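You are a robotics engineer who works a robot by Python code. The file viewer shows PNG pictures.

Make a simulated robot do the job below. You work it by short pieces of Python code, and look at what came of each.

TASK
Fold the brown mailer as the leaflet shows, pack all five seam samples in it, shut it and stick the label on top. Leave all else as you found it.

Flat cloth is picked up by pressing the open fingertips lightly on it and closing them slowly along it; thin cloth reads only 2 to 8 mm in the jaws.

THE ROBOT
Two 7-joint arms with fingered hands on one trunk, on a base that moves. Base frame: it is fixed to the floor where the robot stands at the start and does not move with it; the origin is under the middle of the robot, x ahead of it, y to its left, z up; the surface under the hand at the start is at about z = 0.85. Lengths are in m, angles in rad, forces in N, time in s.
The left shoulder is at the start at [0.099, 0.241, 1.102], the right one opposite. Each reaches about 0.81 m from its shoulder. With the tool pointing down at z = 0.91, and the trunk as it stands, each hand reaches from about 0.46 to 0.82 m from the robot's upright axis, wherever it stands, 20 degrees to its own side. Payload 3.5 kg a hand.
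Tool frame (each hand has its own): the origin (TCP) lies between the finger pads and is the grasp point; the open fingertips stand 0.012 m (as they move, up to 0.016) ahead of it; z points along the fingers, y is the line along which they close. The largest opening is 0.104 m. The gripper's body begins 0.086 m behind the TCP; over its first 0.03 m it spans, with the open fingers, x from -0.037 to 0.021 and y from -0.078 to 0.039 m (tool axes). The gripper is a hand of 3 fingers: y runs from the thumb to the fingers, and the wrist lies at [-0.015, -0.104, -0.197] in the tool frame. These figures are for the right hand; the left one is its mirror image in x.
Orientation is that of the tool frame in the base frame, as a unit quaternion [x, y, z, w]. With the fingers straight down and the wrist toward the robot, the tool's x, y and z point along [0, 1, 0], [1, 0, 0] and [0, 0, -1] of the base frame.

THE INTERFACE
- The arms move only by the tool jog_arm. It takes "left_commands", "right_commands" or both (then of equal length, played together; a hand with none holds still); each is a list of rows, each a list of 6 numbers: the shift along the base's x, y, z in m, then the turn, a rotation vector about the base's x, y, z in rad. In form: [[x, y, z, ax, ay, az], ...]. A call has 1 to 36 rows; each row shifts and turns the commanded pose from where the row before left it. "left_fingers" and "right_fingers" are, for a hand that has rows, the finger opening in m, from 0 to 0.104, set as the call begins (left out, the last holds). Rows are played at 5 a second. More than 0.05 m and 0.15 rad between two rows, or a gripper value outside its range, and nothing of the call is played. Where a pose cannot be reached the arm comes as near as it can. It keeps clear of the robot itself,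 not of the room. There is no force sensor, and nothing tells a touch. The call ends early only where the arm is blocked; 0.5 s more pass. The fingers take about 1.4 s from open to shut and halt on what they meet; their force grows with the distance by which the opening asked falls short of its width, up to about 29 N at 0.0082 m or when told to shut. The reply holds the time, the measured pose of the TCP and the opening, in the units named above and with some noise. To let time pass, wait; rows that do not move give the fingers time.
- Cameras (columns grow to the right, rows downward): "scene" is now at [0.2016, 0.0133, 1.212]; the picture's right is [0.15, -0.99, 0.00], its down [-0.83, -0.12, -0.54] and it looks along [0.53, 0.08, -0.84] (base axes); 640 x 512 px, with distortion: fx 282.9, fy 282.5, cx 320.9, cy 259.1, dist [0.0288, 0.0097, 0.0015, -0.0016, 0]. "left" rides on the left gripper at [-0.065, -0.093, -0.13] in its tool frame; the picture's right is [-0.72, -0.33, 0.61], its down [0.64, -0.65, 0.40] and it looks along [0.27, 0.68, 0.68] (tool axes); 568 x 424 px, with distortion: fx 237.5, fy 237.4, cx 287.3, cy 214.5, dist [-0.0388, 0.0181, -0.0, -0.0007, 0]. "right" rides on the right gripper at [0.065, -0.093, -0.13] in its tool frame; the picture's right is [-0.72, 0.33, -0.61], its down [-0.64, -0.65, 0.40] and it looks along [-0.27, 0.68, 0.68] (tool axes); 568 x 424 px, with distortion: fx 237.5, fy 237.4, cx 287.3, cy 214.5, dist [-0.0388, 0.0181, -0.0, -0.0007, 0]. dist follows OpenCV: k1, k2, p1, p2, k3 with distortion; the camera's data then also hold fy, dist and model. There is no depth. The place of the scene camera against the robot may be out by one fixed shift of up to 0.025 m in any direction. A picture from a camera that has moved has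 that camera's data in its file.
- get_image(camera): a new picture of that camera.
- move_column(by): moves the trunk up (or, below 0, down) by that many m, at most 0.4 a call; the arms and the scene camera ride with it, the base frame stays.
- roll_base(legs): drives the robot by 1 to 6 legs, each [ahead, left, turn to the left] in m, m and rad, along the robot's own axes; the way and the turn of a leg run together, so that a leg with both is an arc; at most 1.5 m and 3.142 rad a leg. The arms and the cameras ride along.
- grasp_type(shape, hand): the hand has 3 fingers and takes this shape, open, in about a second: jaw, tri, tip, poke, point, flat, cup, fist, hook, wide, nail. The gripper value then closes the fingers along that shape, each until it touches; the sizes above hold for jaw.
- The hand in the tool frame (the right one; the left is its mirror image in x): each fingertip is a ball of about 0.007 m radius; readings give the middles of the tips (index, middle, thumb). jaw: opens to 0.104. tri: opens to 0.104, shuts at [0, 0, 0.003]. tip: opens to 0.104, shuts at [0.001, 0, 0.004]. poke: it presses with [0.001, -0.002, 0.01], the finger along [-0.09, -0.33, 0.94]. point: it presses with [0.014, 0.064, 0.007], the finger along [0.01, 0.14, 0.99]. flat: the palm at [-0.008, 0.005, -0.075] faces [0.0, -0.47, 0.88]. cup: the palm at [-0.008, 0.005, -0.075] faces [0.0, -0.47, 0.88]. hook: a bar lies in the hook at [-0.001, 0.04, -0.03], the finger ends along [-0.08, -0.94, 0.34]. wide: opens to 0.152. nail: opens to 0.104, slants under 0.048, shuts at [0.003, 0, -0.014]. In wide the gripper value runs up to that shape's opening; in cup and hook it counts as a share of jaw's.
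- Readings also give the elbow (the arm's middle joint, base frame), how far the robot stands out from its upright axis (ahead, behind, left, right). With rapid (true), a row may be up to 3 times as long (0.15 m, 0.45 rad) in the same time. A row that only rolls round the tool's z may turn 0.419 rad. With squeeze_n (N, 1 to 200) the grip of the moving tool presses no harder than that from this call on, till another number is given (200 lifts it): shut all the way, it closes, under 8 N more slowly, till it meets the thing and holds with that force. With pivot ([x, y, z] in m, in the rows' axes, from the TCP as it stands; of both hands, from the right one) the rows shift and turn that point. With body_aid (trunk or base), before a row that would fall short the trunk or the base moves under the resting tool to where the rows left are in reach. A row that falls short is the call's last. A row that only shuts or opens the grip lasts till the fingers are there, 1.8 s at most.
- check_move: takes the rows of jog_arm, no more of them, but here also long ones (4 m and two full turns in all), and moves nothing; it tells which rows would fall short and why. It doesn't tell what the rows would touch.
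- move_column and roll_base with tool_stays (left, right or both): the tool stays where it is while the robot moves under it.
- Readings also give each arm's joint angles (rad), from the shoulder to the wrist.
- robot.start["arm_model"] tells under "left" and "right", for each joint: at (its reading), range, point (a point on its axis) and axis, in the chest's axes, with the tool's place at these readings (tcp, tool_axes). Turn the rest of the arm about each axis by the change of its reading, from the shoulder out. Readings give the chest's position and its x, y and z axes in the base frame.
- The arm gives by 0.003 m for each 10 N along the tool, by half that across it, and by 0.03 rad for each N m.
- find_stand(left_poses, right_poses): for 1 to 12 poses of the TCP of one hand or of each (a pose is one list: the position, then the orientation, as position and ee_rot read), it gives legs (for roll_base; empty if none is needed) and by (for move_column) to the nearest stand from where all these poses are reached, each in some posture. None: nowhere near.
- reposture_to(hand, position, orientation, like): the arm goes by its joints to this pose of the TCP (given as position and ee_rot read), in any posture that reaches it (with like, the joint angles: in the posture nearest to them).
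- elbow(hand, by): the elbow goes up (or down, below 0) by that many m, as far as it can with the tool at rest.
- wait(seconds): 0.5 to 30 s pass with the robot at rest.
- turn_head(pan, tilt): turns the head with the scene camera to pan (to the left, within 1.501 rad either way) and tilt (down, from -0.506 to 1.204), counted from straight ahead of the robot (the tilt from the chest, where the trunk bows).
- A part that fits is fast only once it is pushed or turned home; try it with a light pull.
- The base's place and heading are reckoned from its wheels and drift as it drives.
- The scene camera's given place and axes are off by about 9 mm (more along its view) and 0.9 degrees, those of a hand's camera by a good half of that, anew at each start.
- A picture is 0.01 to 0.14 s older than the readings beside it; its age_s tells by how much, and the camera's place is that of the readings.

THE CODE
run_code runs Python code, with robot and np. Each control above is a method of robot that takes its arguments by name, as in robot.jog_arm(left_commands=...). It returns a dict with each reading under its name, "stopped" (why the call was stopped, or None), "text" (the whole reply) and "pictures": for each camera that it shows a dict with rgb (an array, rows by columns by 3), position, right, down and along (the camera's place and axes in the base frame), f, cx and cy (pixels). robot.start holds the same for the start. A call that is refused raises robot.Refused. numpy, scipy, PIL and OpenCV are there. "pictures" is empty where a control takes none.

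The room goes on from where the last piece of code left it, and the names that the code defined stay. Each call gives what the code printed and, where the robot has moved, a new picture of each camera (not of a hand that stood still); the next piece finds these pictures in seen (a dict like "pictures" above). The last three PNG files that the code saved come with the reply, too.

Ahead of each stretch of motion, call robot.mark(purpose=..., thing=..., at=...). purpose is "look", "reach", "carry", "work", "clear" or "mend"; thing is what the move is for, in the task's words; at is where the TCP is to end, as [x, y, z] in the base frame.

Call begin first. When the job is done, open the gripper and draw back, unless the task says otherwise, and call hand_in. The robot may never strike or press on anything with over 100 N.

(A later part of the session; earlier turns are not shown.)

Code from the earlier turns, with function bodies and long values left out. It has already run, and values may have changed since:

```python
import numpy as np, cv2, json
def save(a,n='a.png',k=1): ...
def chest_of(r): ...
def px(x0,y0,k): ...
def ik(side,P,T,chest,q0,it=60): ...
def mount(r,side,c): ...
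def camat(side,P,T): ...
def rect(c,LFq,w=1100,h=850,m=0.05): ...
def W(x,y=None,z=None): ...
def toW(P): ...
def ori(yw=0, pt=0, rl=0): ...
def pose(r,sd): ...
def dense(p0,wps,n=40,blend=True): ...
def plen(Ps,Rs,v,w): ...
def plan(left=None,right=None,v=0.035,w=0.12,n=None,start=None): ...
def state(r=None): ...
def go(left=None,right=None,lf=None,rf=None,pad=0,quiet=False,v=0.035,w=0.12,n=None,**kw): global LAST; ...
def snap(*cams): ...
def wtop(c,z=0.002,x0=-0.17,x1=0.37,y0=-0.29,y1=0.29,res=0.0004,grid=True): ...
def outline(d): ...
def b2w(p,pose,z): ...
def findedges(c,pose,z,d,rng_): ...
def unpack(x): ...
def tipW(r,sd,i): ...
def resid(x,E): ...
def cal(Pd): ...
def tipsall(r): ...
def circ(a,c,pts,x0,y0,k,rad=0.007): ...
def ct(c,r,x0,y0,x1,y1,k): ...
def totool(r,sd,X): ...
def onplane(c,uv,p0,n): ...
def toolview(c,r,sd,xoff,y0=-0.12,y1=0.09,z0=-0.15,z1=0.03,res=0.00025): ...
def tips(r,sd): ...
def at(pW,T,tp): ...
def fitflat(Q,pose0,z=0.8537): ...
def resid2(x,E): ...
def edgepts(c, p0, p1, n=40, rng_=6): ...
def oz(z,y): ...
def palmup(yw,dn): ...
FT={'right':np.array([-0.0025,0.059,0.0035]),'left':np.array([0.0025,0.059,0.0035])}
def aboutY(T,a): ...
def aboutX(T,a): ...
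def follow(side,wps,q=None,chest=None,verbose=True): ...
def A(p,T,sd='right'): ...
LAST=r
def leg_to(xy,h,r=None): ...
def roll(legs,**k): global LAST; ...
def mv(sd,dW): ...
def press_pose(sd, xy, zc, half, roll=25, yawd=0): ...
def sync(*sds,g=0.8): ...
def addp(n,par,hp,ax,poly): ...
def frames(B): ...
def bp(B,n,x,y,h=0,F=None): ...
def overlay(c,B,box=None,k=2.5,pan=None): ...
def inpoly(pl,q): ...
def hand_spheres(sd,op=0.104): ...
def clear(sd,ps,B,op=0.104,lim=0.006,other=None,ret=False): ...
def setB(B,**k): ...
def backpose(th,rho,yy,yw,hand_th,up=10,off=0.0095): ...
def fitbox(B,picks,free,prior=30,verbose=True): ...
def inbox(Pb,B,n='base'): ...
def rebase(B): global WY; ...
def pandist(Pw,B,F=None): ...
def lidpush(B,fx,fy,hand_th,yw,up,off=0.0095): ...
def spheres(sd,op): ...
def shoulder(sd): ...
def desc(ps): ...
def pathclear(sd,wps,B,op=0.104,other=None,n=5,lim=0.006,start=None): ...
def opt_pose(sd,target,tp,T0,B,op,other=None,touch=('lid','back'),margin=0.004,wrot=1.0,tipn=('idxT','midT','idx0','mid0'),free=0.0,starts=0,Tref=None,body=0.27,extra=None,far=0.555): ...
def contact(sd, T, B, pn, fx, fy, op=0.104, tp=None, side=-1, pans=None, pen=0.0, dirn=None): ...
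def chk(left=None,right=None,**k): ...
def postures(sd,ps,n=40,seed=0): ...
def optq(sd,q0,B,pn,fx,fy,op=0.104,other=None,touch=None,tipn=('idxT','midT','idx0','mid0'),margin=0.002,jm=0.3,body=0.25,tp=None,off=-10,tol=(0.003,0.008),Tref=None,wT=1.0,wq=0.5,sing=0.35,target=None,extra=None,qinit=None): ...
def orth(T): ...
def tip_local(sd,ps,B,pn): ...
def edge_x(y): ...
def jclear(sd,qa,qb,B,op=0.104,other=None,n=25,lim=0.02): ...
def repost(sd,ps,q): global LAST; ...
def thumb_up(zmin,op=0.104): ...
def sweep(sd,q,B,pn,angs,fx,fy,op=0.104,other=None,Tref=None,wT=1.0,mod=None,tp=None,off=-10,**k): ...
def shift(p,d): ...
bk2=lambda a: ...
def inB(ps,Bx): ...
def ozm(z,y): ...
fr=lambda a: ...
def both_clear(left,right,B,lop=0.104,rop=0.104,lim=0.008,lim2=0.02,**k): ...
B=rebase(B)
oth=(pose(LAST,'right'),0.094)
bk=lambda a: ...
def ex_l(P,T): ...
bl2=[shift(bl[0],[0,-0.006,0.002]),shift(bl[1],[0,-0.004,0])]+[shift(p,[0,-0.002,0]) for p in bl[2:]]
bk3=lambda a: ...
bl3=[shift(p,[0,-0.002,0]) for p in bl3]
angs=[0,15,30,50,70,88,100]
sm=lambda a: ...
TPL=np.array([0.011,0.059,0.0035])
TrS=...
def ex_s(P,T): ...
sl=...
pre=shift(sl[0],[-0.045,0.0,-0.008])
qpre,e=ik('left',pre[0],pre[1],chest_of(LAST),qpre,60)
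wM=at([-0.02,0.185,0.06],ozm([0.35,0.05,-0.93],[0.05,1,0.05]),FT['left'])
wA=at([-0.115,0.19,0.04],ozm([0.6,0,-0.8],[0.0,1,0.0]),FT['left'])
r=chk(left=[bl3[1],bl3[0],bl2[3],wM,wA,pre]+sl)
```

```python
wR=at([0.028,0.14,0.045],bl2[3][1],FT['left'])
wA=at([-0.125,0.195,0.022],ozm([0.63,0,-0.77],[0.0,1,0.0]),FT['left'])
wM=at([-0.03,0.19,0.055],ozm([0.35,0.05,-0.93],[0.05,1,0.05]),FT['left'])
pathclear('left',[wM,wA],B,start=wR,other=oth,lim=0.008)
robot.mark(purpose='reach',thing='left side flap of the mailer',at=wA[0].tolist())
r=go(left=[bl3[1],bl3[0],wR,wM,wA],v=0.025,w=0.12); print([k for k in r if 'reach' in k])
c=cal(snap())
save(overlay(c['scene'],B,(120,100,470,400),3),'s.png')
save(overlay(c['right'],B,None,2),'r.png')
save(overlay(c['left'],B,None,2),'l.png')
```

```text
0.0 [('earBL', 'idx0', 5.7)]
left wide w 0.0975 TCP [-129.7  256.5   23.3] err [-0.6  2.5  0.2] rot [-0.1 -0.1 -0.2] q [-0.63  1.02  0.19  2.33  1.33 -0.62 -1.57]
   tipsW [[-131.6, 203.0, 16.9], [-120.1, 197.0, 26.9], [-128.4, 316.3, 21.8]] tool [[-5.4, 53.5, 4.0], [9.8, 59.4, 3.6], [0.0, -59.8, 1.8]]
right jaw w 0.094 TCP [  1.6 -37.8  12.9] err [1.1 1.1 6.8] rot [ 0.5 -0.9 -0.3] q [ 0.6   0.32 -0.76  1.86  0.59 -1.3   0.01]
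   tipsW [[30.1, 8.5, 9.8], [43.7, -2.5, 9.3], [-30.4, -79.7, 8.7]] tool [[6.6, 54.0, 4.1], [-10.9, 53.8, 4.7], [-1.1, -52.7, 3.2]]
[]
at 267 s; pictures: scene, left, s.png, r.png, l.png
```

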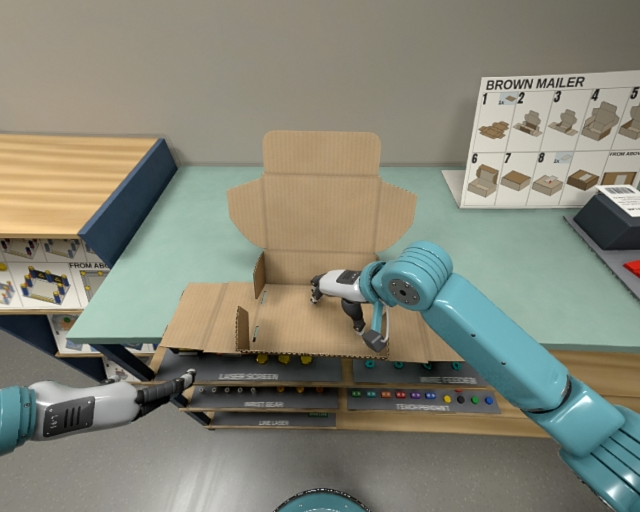

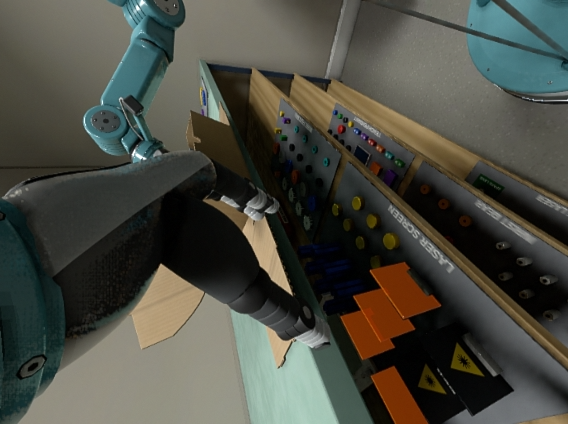

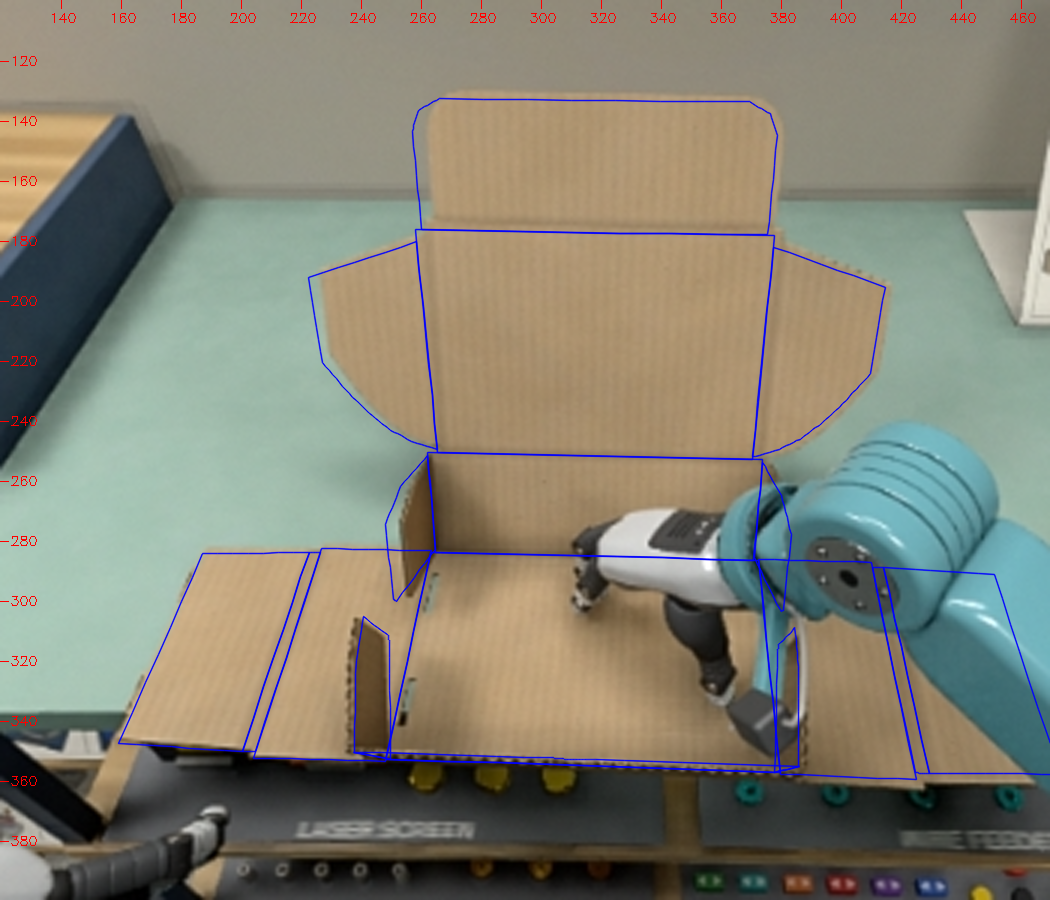

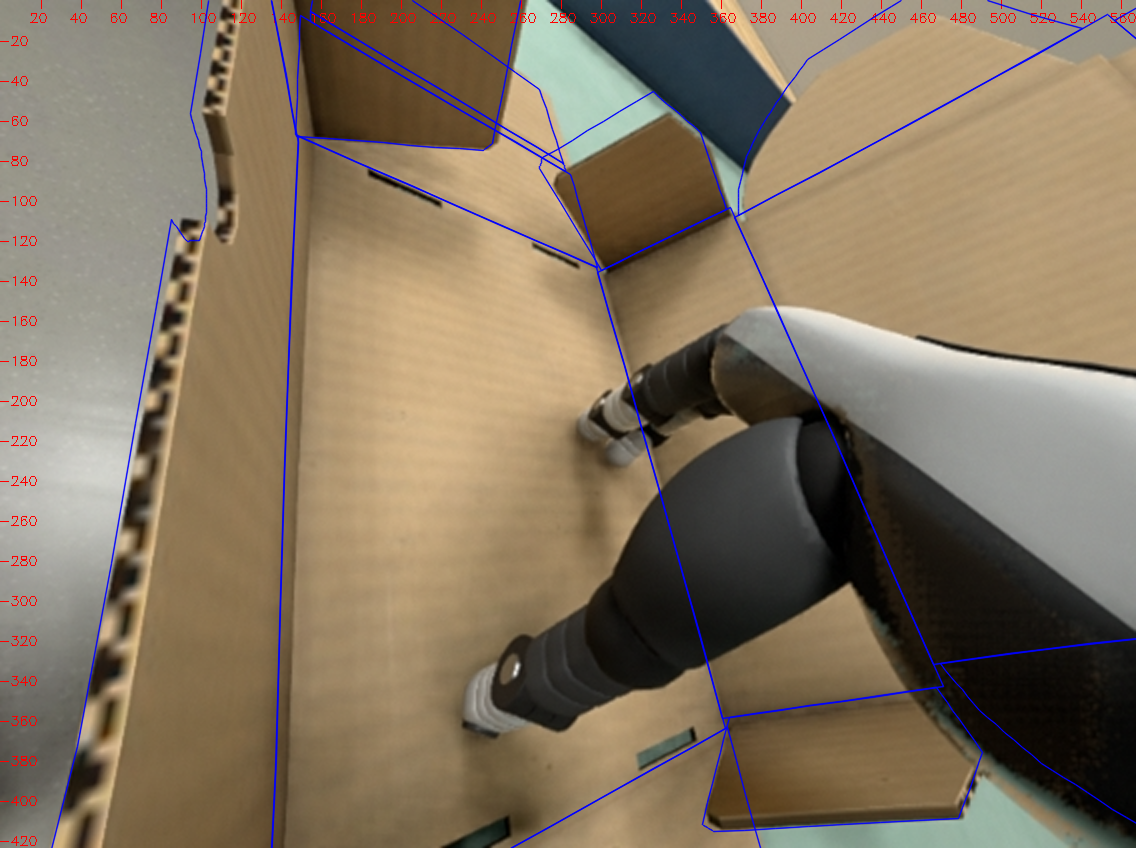

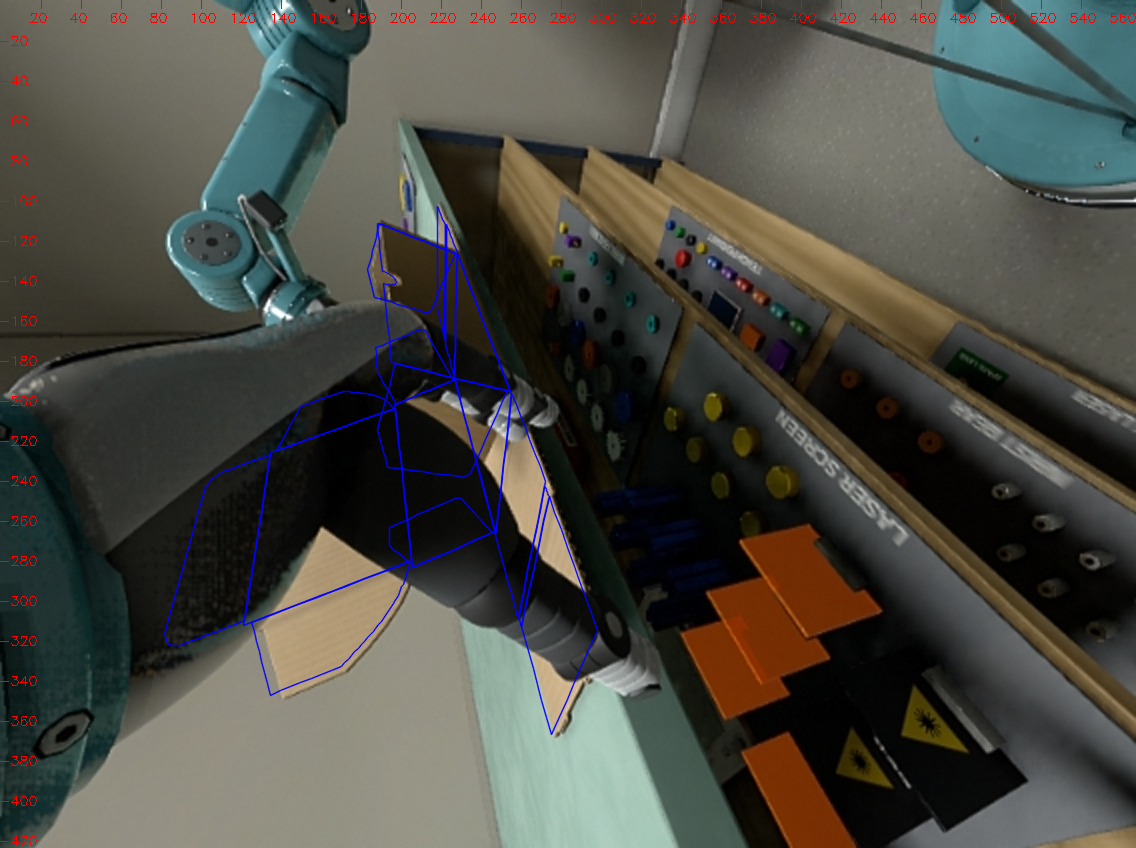

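```python
B.update(back=60,earBL=87)
sl,qe=sweep('left',np.array([0.51,0.99,-1.73,1.65,1.27,1.24,-2.22]),B,'sideL',angs,[-64,-64,-58,-42,-25,-12,-8],181,other=oth,Tref=[oz([0.97,0.15,0.03],[0.15,-1,0.0]),oz([1,0.05,0.03],[0.05,-1,0])]+TrS[2:],wT=8,wq=0.1,mod=sm,margin=0.002,tp=TPL,off=-8.5,tol=(0.002,0.004),sing=0.0,extra=ex_s)
pre=shift(sl[0],[-0.03,0.0,-0.012]); un=shift(sl[0],[0,0,-0.006])
pathclear('left',[pre,un],B,other=oth,lim=0.008)
follow('left',[pre,un]+sl)
o=plan([pre,un]+sl,None,v=0.016,w=0.1); print(len(o['left'][0]))
r=chk(left=[pre,un]+sl,v=0.016,w=0.1)
```

```text
0 0.4 ('P', [-76.0, 239.0, -19.0], 'z', [0.99, 0.15, 0.08], 'y', [0.15, -0.99, -0.0]) [ 0.53  1.04 -1.74  1.74  1.33  1.16 -2.17] [-64. 181. -10.] [('sideL', 'mid0', 0.7)]
15 0.5 ('P', [-69.0, 240.0, -2.0], 'z', [1.0, 0.03, 0.09], 'y', [0.03, -1.0, -0.0]) [ 0.61  1.11 -1.77  1.76  1.21  1.09 -2.04] [-64. 181. -10.] [('sideL', 'mid0', 0.6)]
30 0.5 ('P', [-53.0, 237.0, 15.0], 'z', [0.99, -0.13, 0.1], 'y', [-0.13, -0.99, -0.02]) [ 0.74  1.15 -1.81  1.72  1.02  1.02 -1.84] [-58. 181. -11.] [('sideL', 'mid1', 1.1), ('bench', 'idxT', 4.8)]
50 0.4 ('P', [-28.0, 221.0, 26.0], 'z', [0.92, -0.35, -0.17], 'y', [-0.33, -0.93, 0.15]) [ 1.04  1.19 -1.94  1.72  0.77  0.85 -1.19] [-42. 181. -10.] [('sideL', 'mid1', 1.1), ('stripL', 'mid1', 3.7)]
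70 0.3 ('P', [-18.0, 203.0, 35.0], 'z', [0.74, -0.4, -0.55], 'y', [-0.28, -0.91, 0.3]) [ 1.12  1.24 -1.77  1.81  0.28  0.53 -0.26] [-25. 181. -10.] [('sideL', 'midT', 1.1), ('stripL', 'mid1', 1.7), ('innerL', 'mid1', 5.5)]
88 0.1 ('P', [-15.0, 183.0, 41.0], 'z', [0.5, -0.4, -0.77], 'y', [-0.14, -0.91, 0.38]) [ 1.16  1.18 -1.65  1.81 -0.28  0.48  0.68] [-12. 181.  -9.] [('sideL', 'idxT', -0.7), ('stripL', 'mid0', 4.4)]
100 0.2 ('P', [-14.0, 169.0, 43.0], 'z', [0.28, -0.42, -0.86], 'y', [-0.09, -0.91, 0.41]) [ 1.25  1.09 -1.66  1.7  -0.46  0.64  1.1 ] [ -8. 181. -10.] [('earFL', 'idxT', 4.2), ('sideL', 'idxT', -0.8)]
2.0 [('sideL', 'mid1', 6.7), ('bench', 'idxT', 7.9)]
[-0.77 -0.4   0.44  2.03  1.48 -1.2  -3.  ] 0.2454 elbow [-0.6   0.11  0.17] wrist [-0.41  0.25  0.02]
[-0.65 -0.4   0.46  2.    1.44 -1.2  -3.  ] 0.2455 elbow [-0.58  0.11  0.15] wrist [-0.38  0.26  0.01]
[-0.64 -0.4   0.46  2.01  1.44 -1.2  -3.  ] 0.232 elbow [-0.57  0.11  0.15] wrist [-0.38  0.26  0.01]
[-0.44 -0.22  0.46  1.95  1.54 -1.2  -3.  ] 0.222 elbow [-0.53  0.16  0.11] wrist [-0.31  0.31  0.02]
[-0.26 -0.24  0.58  1.87  1.54 -1.48 -3.  ] 0.1757 elbow [-0.49  0.16  0.09] wrist [-0.27  0.33  0.02]
[ 0.03 -0.02  0.58  1.72  1.56 -1.6  -2.86] 0.1307 elbow [-0.4   0.23  0.07] wrist [-0.17  0.39  0.06]
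[ 0.13  0.07  0.45  1.82  1.38 -1.65 -2.24] 0.0 elbow [-0.37  0.25  0.07] wrist [-0.12  0.38  0.12]
[ 0.24  0.09  0.35  1.81  1.25 -1.74 -1.79] 0.0 elbow [-0.34  0.26  0.08] wrist [-0.09  0.36  0.16]
[ 0.37  0.12  0.27  1.7   1.23 -1.84 -1.57] 0.0001 elbow [-0.3   0.27  0.09] wrist [-0.05  0.35  0.17]
31
every row is in reach
at 269 s; pictures: scene
```

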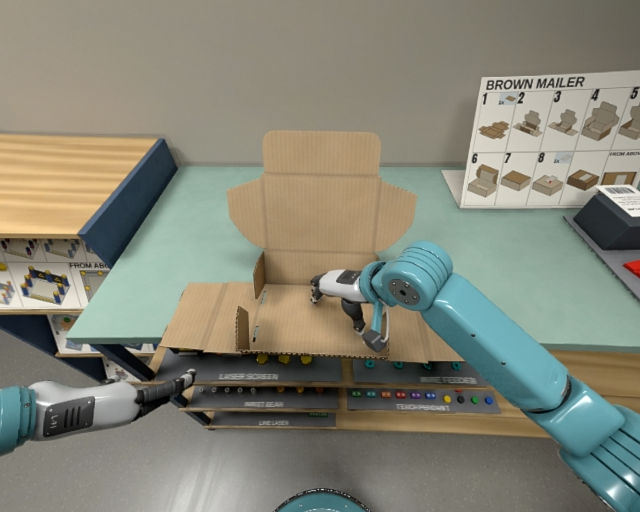

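```python
robot.mark(purpose='reach',thing='left side flap of the mailer',at=pre[0].tolist())
r=go(left=[pre],v=0.016,w=0.1); print([k for k in r if 'reach' in k])
c=cal(snap())
save(overlay(c['scene'],B,(120,280,300,420),6),'s.png')
save(overlay(c['left'],B,None,2),'l.png')
r=chk(left=[un]+sl,v=0.01,w=0.08)
```

```text
left wide w 0.0975 TCP [-104.1  240.8  -31.4] err [ 1.5  1.7 -0.3] rot [ 0.3 -0.3 -0.1] q [-0.37  0.79 -0.55  1.72  0.56  0.75 -1.76]
   tipsW [[-91.9, 188.5, -36.9], [-92.8, 182.3, -21.9], [-111.1, 300.2, -30.7]] tool [[-5.4, 53.5, 4.0], [9.8, 59.4, 3.6], [0.0, -59.8, 1.8]]
right jaw w 0.094 TCP [  1.4 -37.8  12.8] err [1.  1.1 6.7] rot [ 0.5 -0.9 -0.3] q [ 0.6   0.32 -0.76  1.87  0.59 -1.31  0.01]
   tipsW [[30.0, 8.6, 9.7], [43.5, -2.5, 9.2], [-30.5, -79.7, 8.6]] tool [[6.6, 54.0, 4.1], [-10.9, 53.8, 4.7], [-1.1, -52.7, 3.2]]
[]
every row is in reach
at 277 s; pictures: scene, left, s.png, l.png
```

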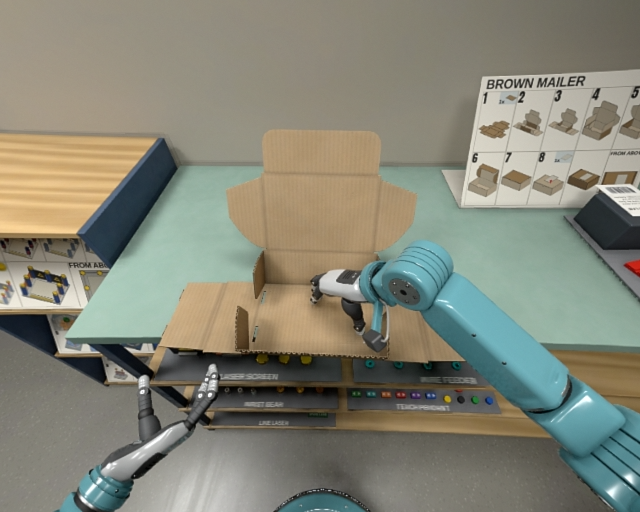

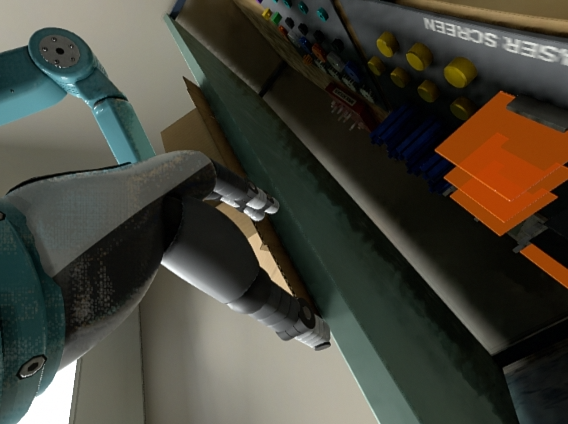

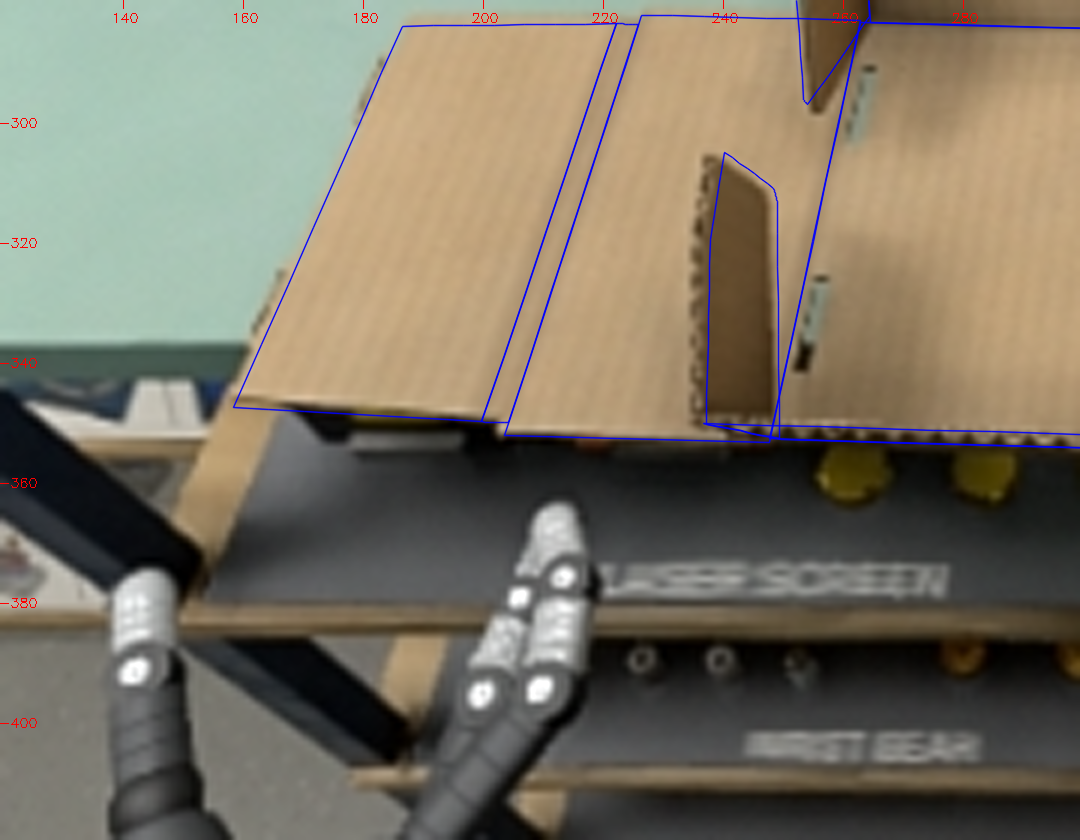

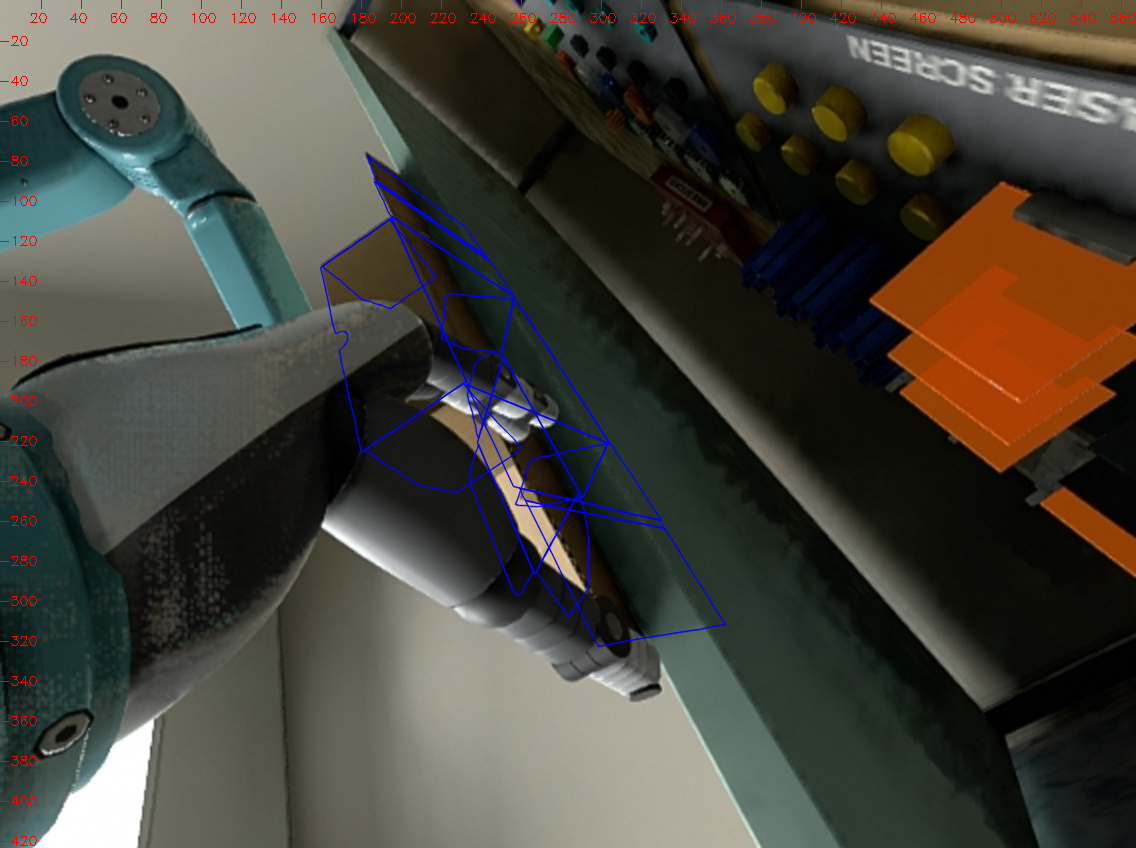

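```python
sl=[shift(p,[-0.001,-0.0015,0]) for p in sl]; un=shift(sl[0],[0,0,-0.006])
robot.mark(purpose='work',thing='left side wall of the mailer',at=sl[3][0].tolist())
r=go(left=[un]+sl[:4],v=0.01,w=0.08); print([k for k in r if 'reach' in k])
c=cal(snap()); B.update(sideL=48)
save(overlay(c['scene'],B,(120,200,420,420),3.5),'s.png')
save(overlay(c['right'],B,None,2),'r.png')
```

```text
left wide w 0.0975 TCP [-28.3 222.4  25.5] err [ 0.9  2.5 -0.6] rot [ 0.  -0.2 -0. ] q [ 0.29  1.16 -0.98  1.72  0.24  0.7  -0.81]
   tipsW [[-43.3, 170.7, 27.5], [-41.9, 166.9, 45.4], [-7.0, 277.6, 16.4]] tool [[-5.4, 53.5, 4.0], [12.1, 59.2, 3.7], [0.0, -59.8, 1.8]]
right jaw w 0.0945 TCP [  1.8 -37.7  12.8] err [1.4 1.2 6.7] rot [ 0.4 -0.7 -0.4] q [ 0.6   0.32 -0.76  1.86  0.59 -1.3   0.01]
   tipsW [[30.4, 8.6, 9.5], [45.5, -2.8, 9.2], [-30.8, -79.0, 9.6]] tool [[6.6, 54.0, 4.1], [-12.3, 54.5, 4.5], [-0.3, -52.6, 2.4]]
[]
at 283 s; pictures: scene, left, s.png, r.png
```

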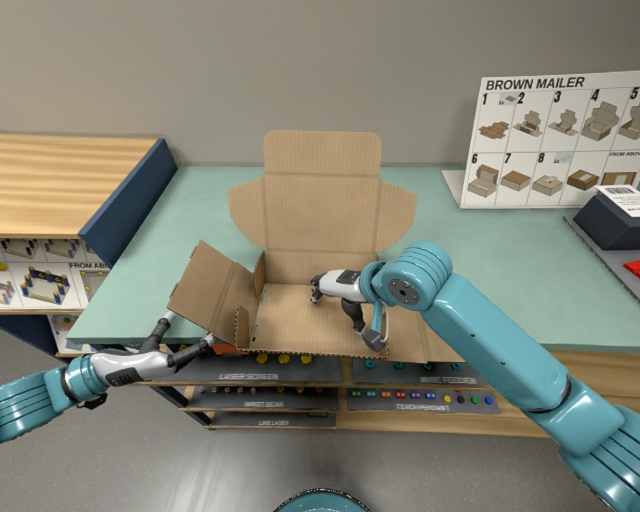

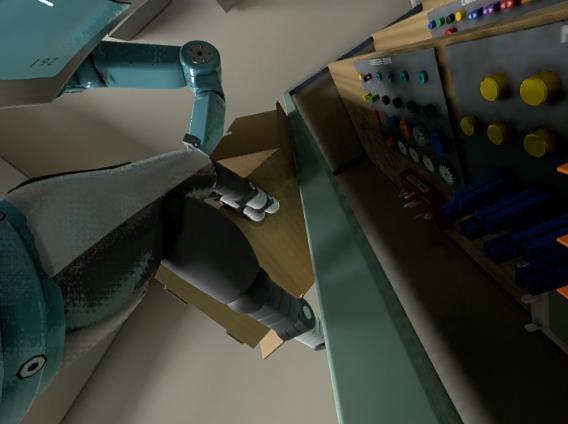

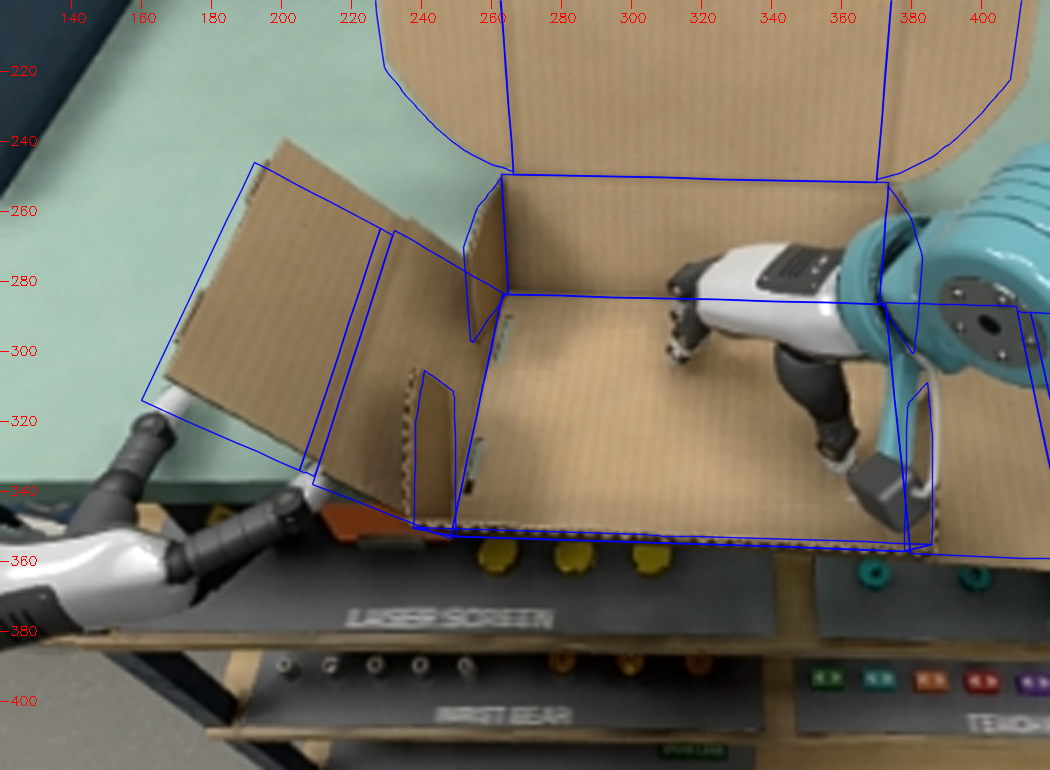

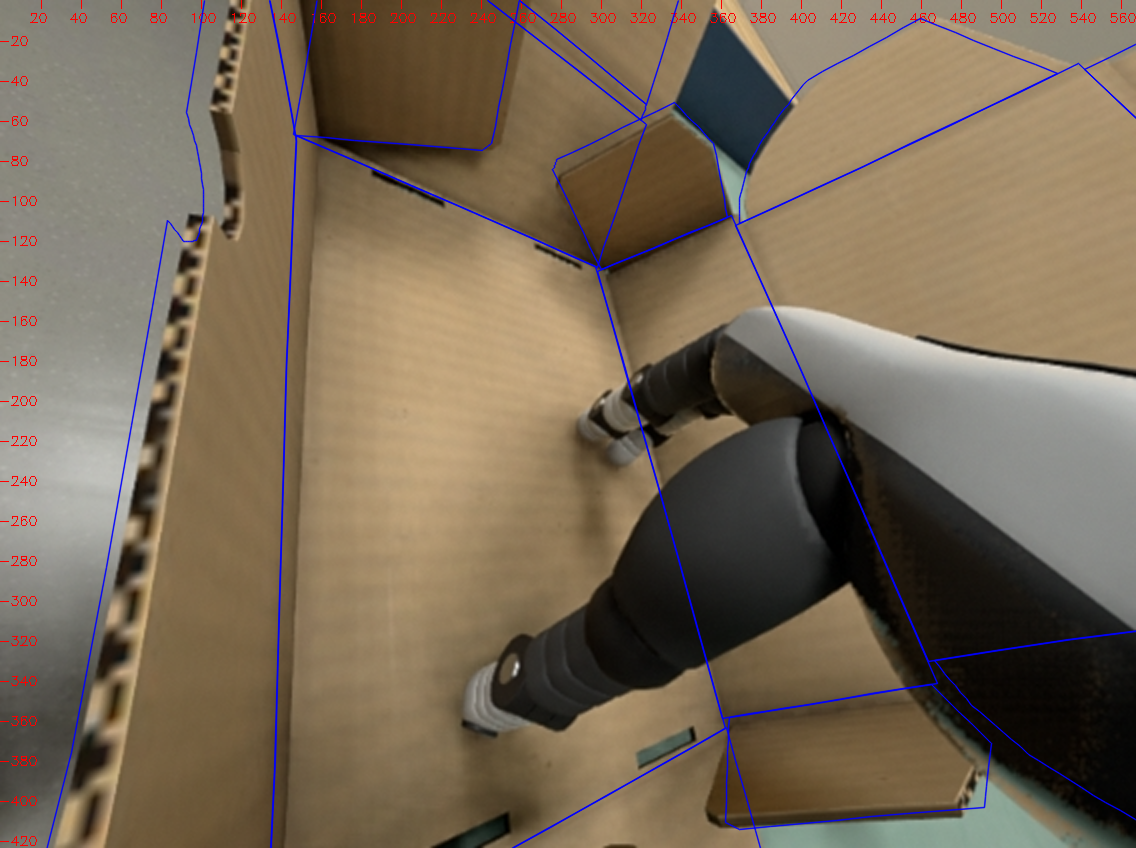

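```python
robot.mark(purpose='work',thing='left side wall of the mailer',at=sl[5][0].tolist())
r=go(left=sl[4:6],v=0.01,w=0.08); print([k for k in r if 'reach' in k])
c=cal(snap()); B.update(sideL=88,earFL=90,earBL=90)
save(overlay(c['scene'],B,(120,200,420,420),3.5),'s.png')
save(overlay(c['right'],B,None,2),'r.png')
save(overlay(c['left'],B,None,2),'l.png')
```

```text
left wide w 0.0975 TCP [-15.3 184.1  41.7] err [0.7 3.  0.7] rot [-0.1 -0.4 -0. ] q [ 1.12  1.19 -1.61  1.81 -0.3   0.48  0.69]
   tipsW [[-25.4, 133.1, 56.3], [-12.4, 128.6, 67.1], [-5.9, 238.0, 17.5]] tool [[-5.4, 53.5, 4.0], [10.9, 59.9, 4.1], [0.0, -59.8, 1.8]]
right jaw w 0.0945 TCP [  1.7 -37.8  12.8] err [1.3 1.2 6.7] rot [ 0.4 -0.7 -0.4] q [ 0.6   0.32 -0.76  1.86  0.59 -1.3   0.01]
   tipsW [[30.3, 8.6, 9.5], [44.1, -2.6, 9.9], [-30.8, -79.0, 9.6]] tool [[6.6, 54.0, 4.1], [-11.1, 53.9, 3.8], [-0.3, -52.6, 2.4]]
[]
at 287 s; pictures: scene, left, s.png, r.png, l.png
```

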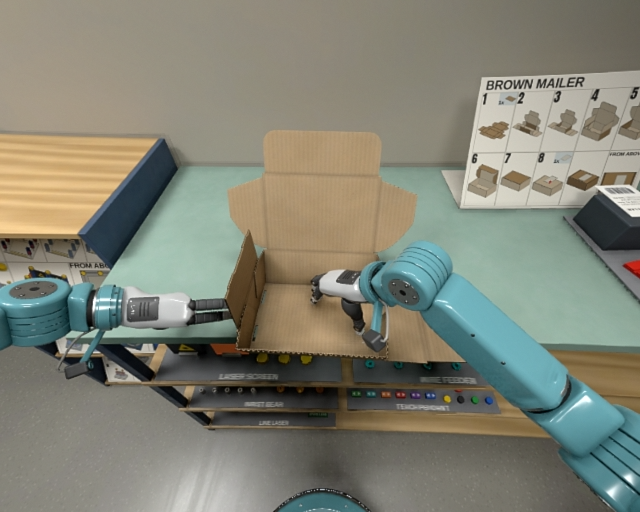

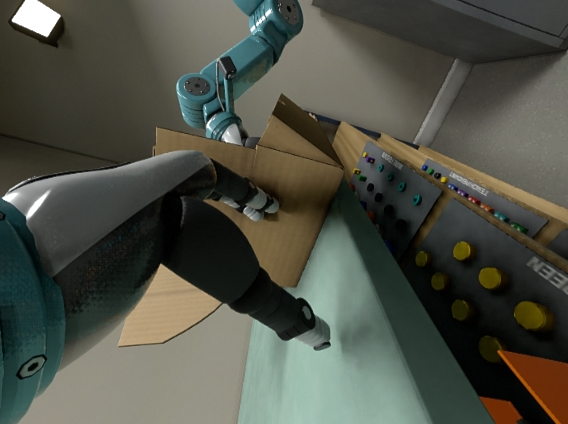

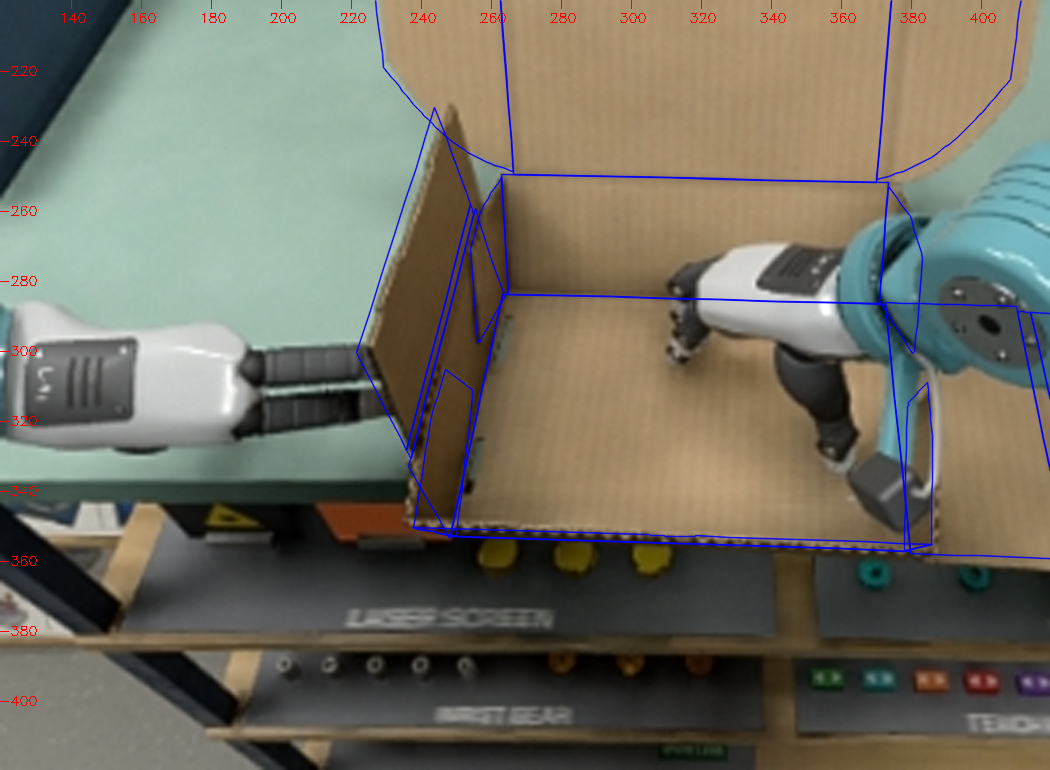

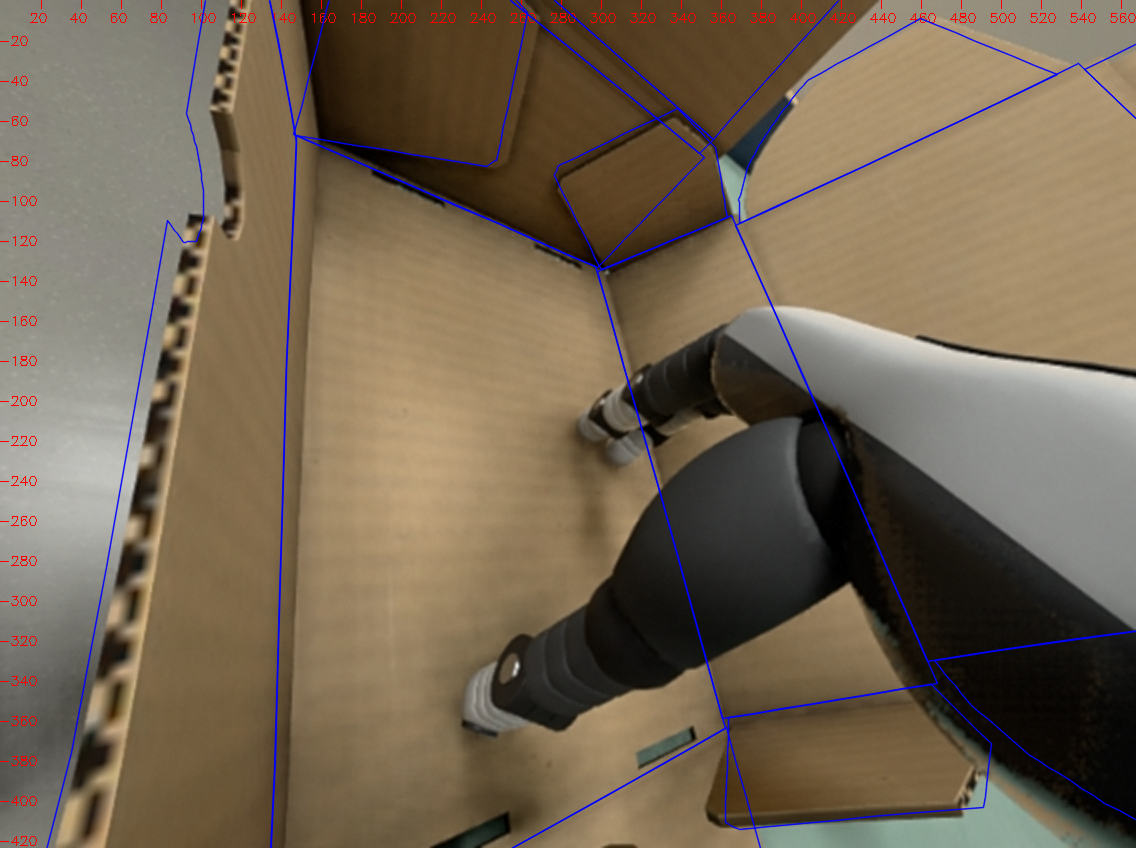

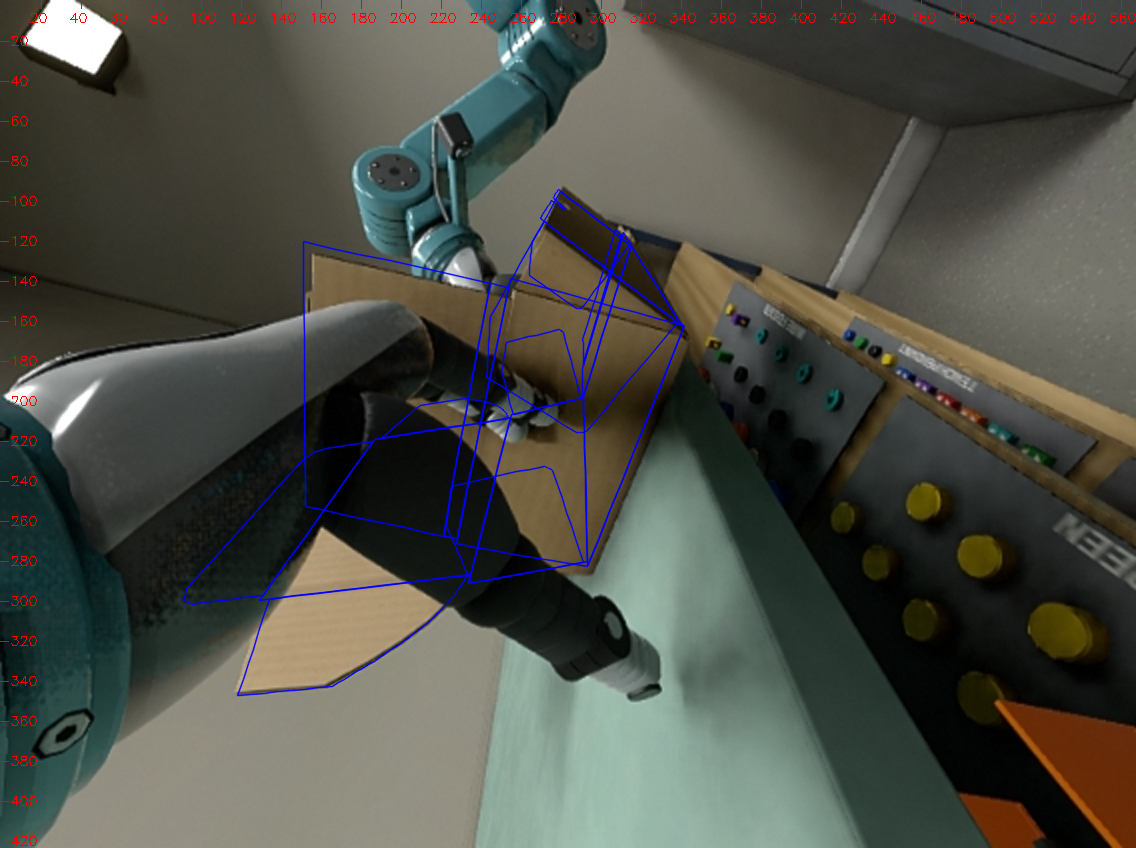

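```python
s=px(120,200,3.5); l=px(0,0,2); cs,cr,cl=c['scene'],c['right'],c['left']
picks=[(cr,'base',-40,110,l(408,187)),(cr,'base',40,110,l(556,255)),(cr,'base',40,-110,l(665,748)),(cr,'front',-153,-10.7,l(198,214)),(cs,'innerL',-70,278,s(372,345)),(cs,'innerL',70,278,s(450,102)),(cl,'innerL',-70,278,l(314,253)),(cl,'sideL',-77,195,l(513,289)),(cl,'sideL',77,116.5,l(592,573)),(cl,'wingL',271,174.7,l(238,693)),(cs,'base',-40,110,s(474,467)),(cs,'base',40,110,s(505,338))]
B=fitbox(B,picks,['x','y','yaw','front','back','sideL','innerL']); B=rebase(B)
oth=(pose(LAST,'right'),0.094)
st=[dict(stripL=0,innerL=0,sideL=92),dict(stripL=9,innerL=4,sideL=91),dict(stripL=17,innerL=13,sideL=90),dict(stripL=27,innerL=25,sideL=90),dict(stripL=36,innerL=36,sideL=90)]
TrI=[oz([0.35,-0.5,-0.8],[-0.05,-0.85,0.5]),oz([0.25,-0.55,-0.8],[0,-0.82,0.57]),oz([0.15,-0.6,-0.8],[0,-0.8,0.6]),oz([0.1,-0.6,-0.8],[0,-0.8,0.6]),oz([0.08,-0.58,-0.8],[0,-0.8,0.58])]
il,qe=sweep('left',np.array(LAST['left_joint angles']),B,'innerL',st,[-12,-10,-8,-6,-5],[208,235,255,262,263],other=oth,Tref=TrI,wT=5,wq=0.2,margin=0.002,off=-8.5,tol=(0.003,0.003),sing=0.0,touch=('innerL','stripL','sideL'),tipn=('idxT','midT','idx0','mid0'))
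chk(left=il,v=0.012,w=0.08);
```

```text
{'x': 2.1, 'y': 0.6, 'yaw': -1.2, 'front': 70.7, 'back': 61.1, 'sideL': 94.7, 'innerL': -9.4} res [[-1.6, 2.1], [-0.6, 1.2], [-1.3, -3.6], [0.1, -0.8], [-0.2, -0.4], [0.7, 0.1], [-1.8, -0.6], [-1.0, -1.8], [-3.4, -1.1], [0.1, -0.1], [0.5, -1.1], [-0.0, -0.0]]
{'stripL': 0, 'innerL': 0, 'sideL': 92} 0.1 ('P', [-11.0, 175.0, 66.0], 'z', [0.33, -0.5, -0.8], 'y', [-0.08, -0.86, 0.5]) [ 1.22  1.11 -1.62  1.67 -0.3   0.7   0.95] [-12. 208.  -9.] [('earFL', 'idxT', 5.8), ('sideL', 'idxT', 5.1), ('stripL', 'idxT', -0.3), ('innerL', 'idxT', -0.7)]
{'stripL': 9, 'innerL': 4, 'sideL': 91} 0.1 ('P', [-12.0, 166.0, 91.0], 'z', [0.22, -0.55, -0.8], 'y', [-0.02, -0.83, 0.56]) [ 1.22  1.09 -1.55  1.65 -0.33  0.8   1.15] [-10. 235. -10.] [('innerL', 'idxT', -0.7)]
{'stripL': 17, 'innerL': 13, 'sideL': 90} 0.0 ('P', [-10.0, 145.0, 105.0], 'z', [0.12, -0.6, -0.79], 'y', [-0.01, -0.8, 0.6]) [ 1.27  1.02 -1.57  1.6  -0.31  0.87  1.25] [ -8. 255.  -9.] [('innerL', 'idxT', -0.7)]
{'stripL': 27, 'innerL': 25, 'sideL': 90} 0.0 ('P', [-9.0, 121.0, 99.0], 'z', [0.08, -0.6, -0.8], 'y', [-0.0, -0.8, 0.6]) [ 1.28  0.96 -1.59  1.58 -0.32  0.84  1.29] [ -6. 262.  -9.] [('innerL', 'idxT', -0.6)]
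{'stripL': 36, 'innerL': 36, 'sideL': 90} 0.0 ('P', [-8.0, 107.0, 82.0], 'z', [0.07, -0.59, -0.81], 'y', [0.0, -0.81, 0.59]) [ 1.26  0.91 -1.6   1.55 -0.33  0.82  1.29] [ -5. 263.  -9.] [('innerL', 'idxT', -0.6)]
every row is in reach
at 287 s; pictures: scene
```

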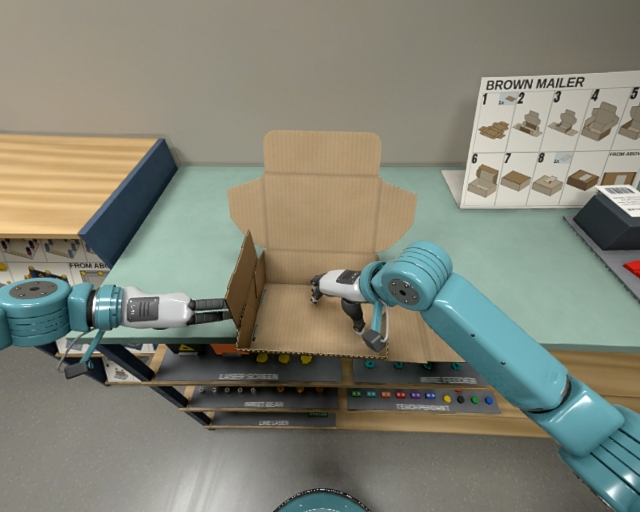

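```python
il=[shift(p,[-0.001,-0.002,0]) for p in il]
robot.mark(purpose='work',thing='left inner wall of the mailer',at=il[3][0].tolist())
r=go(left=il[:4],v=0.011,w=0.08); print([k for k in r if 'reach' in k])
c=cal(snap()); B.update(st[3])
save(overlay(c['scene'],B,(170,200,420,400),4.5),'s.png')
save(overlay(c['right'],B,None,2),'r.png')
save(overlay(c['left'],B,None,2),'l.png')
```

```text
left wide w 0.105 TCP [ -7.1 121.4  99. ] err [2.6 2.3 0.5] rot [-0.1 -0.   0.2] q [ 1.37  0.95 -1.73  1.58 -0.21  0.83  1.21]
   tipsW [[-12.1, 72.5, 131.5], [4.2, 71.7, 132.5], [-7.1, 168.1, 61.6]] tool [[-5.4, 58.6, 3.0], [10.9, 59.9, 4.1], [0.0, -59.8, 1.8]]
right jaw w 0.0945 TCP [  0.4 -38.4  12.8] err [1.3 1.2 6.7] rot [ 0.4 -0.6 -0.4] q [ 0.6   0.32 -0.76  1.86  0.59 -1.3   0.01]
   tipsW [[28.1, 8.6, 9.5], [43.0, -2.9, 9.2], [-31.3, -80.3, 9.6]] tool [[6.6, 54.0, 4.1], [-12.2, 54.0, 4.5], [-0.3, -52.6, 2.4]]
[]
at 290 s; pictures: scene, left, s.png, r.png, l.png
```

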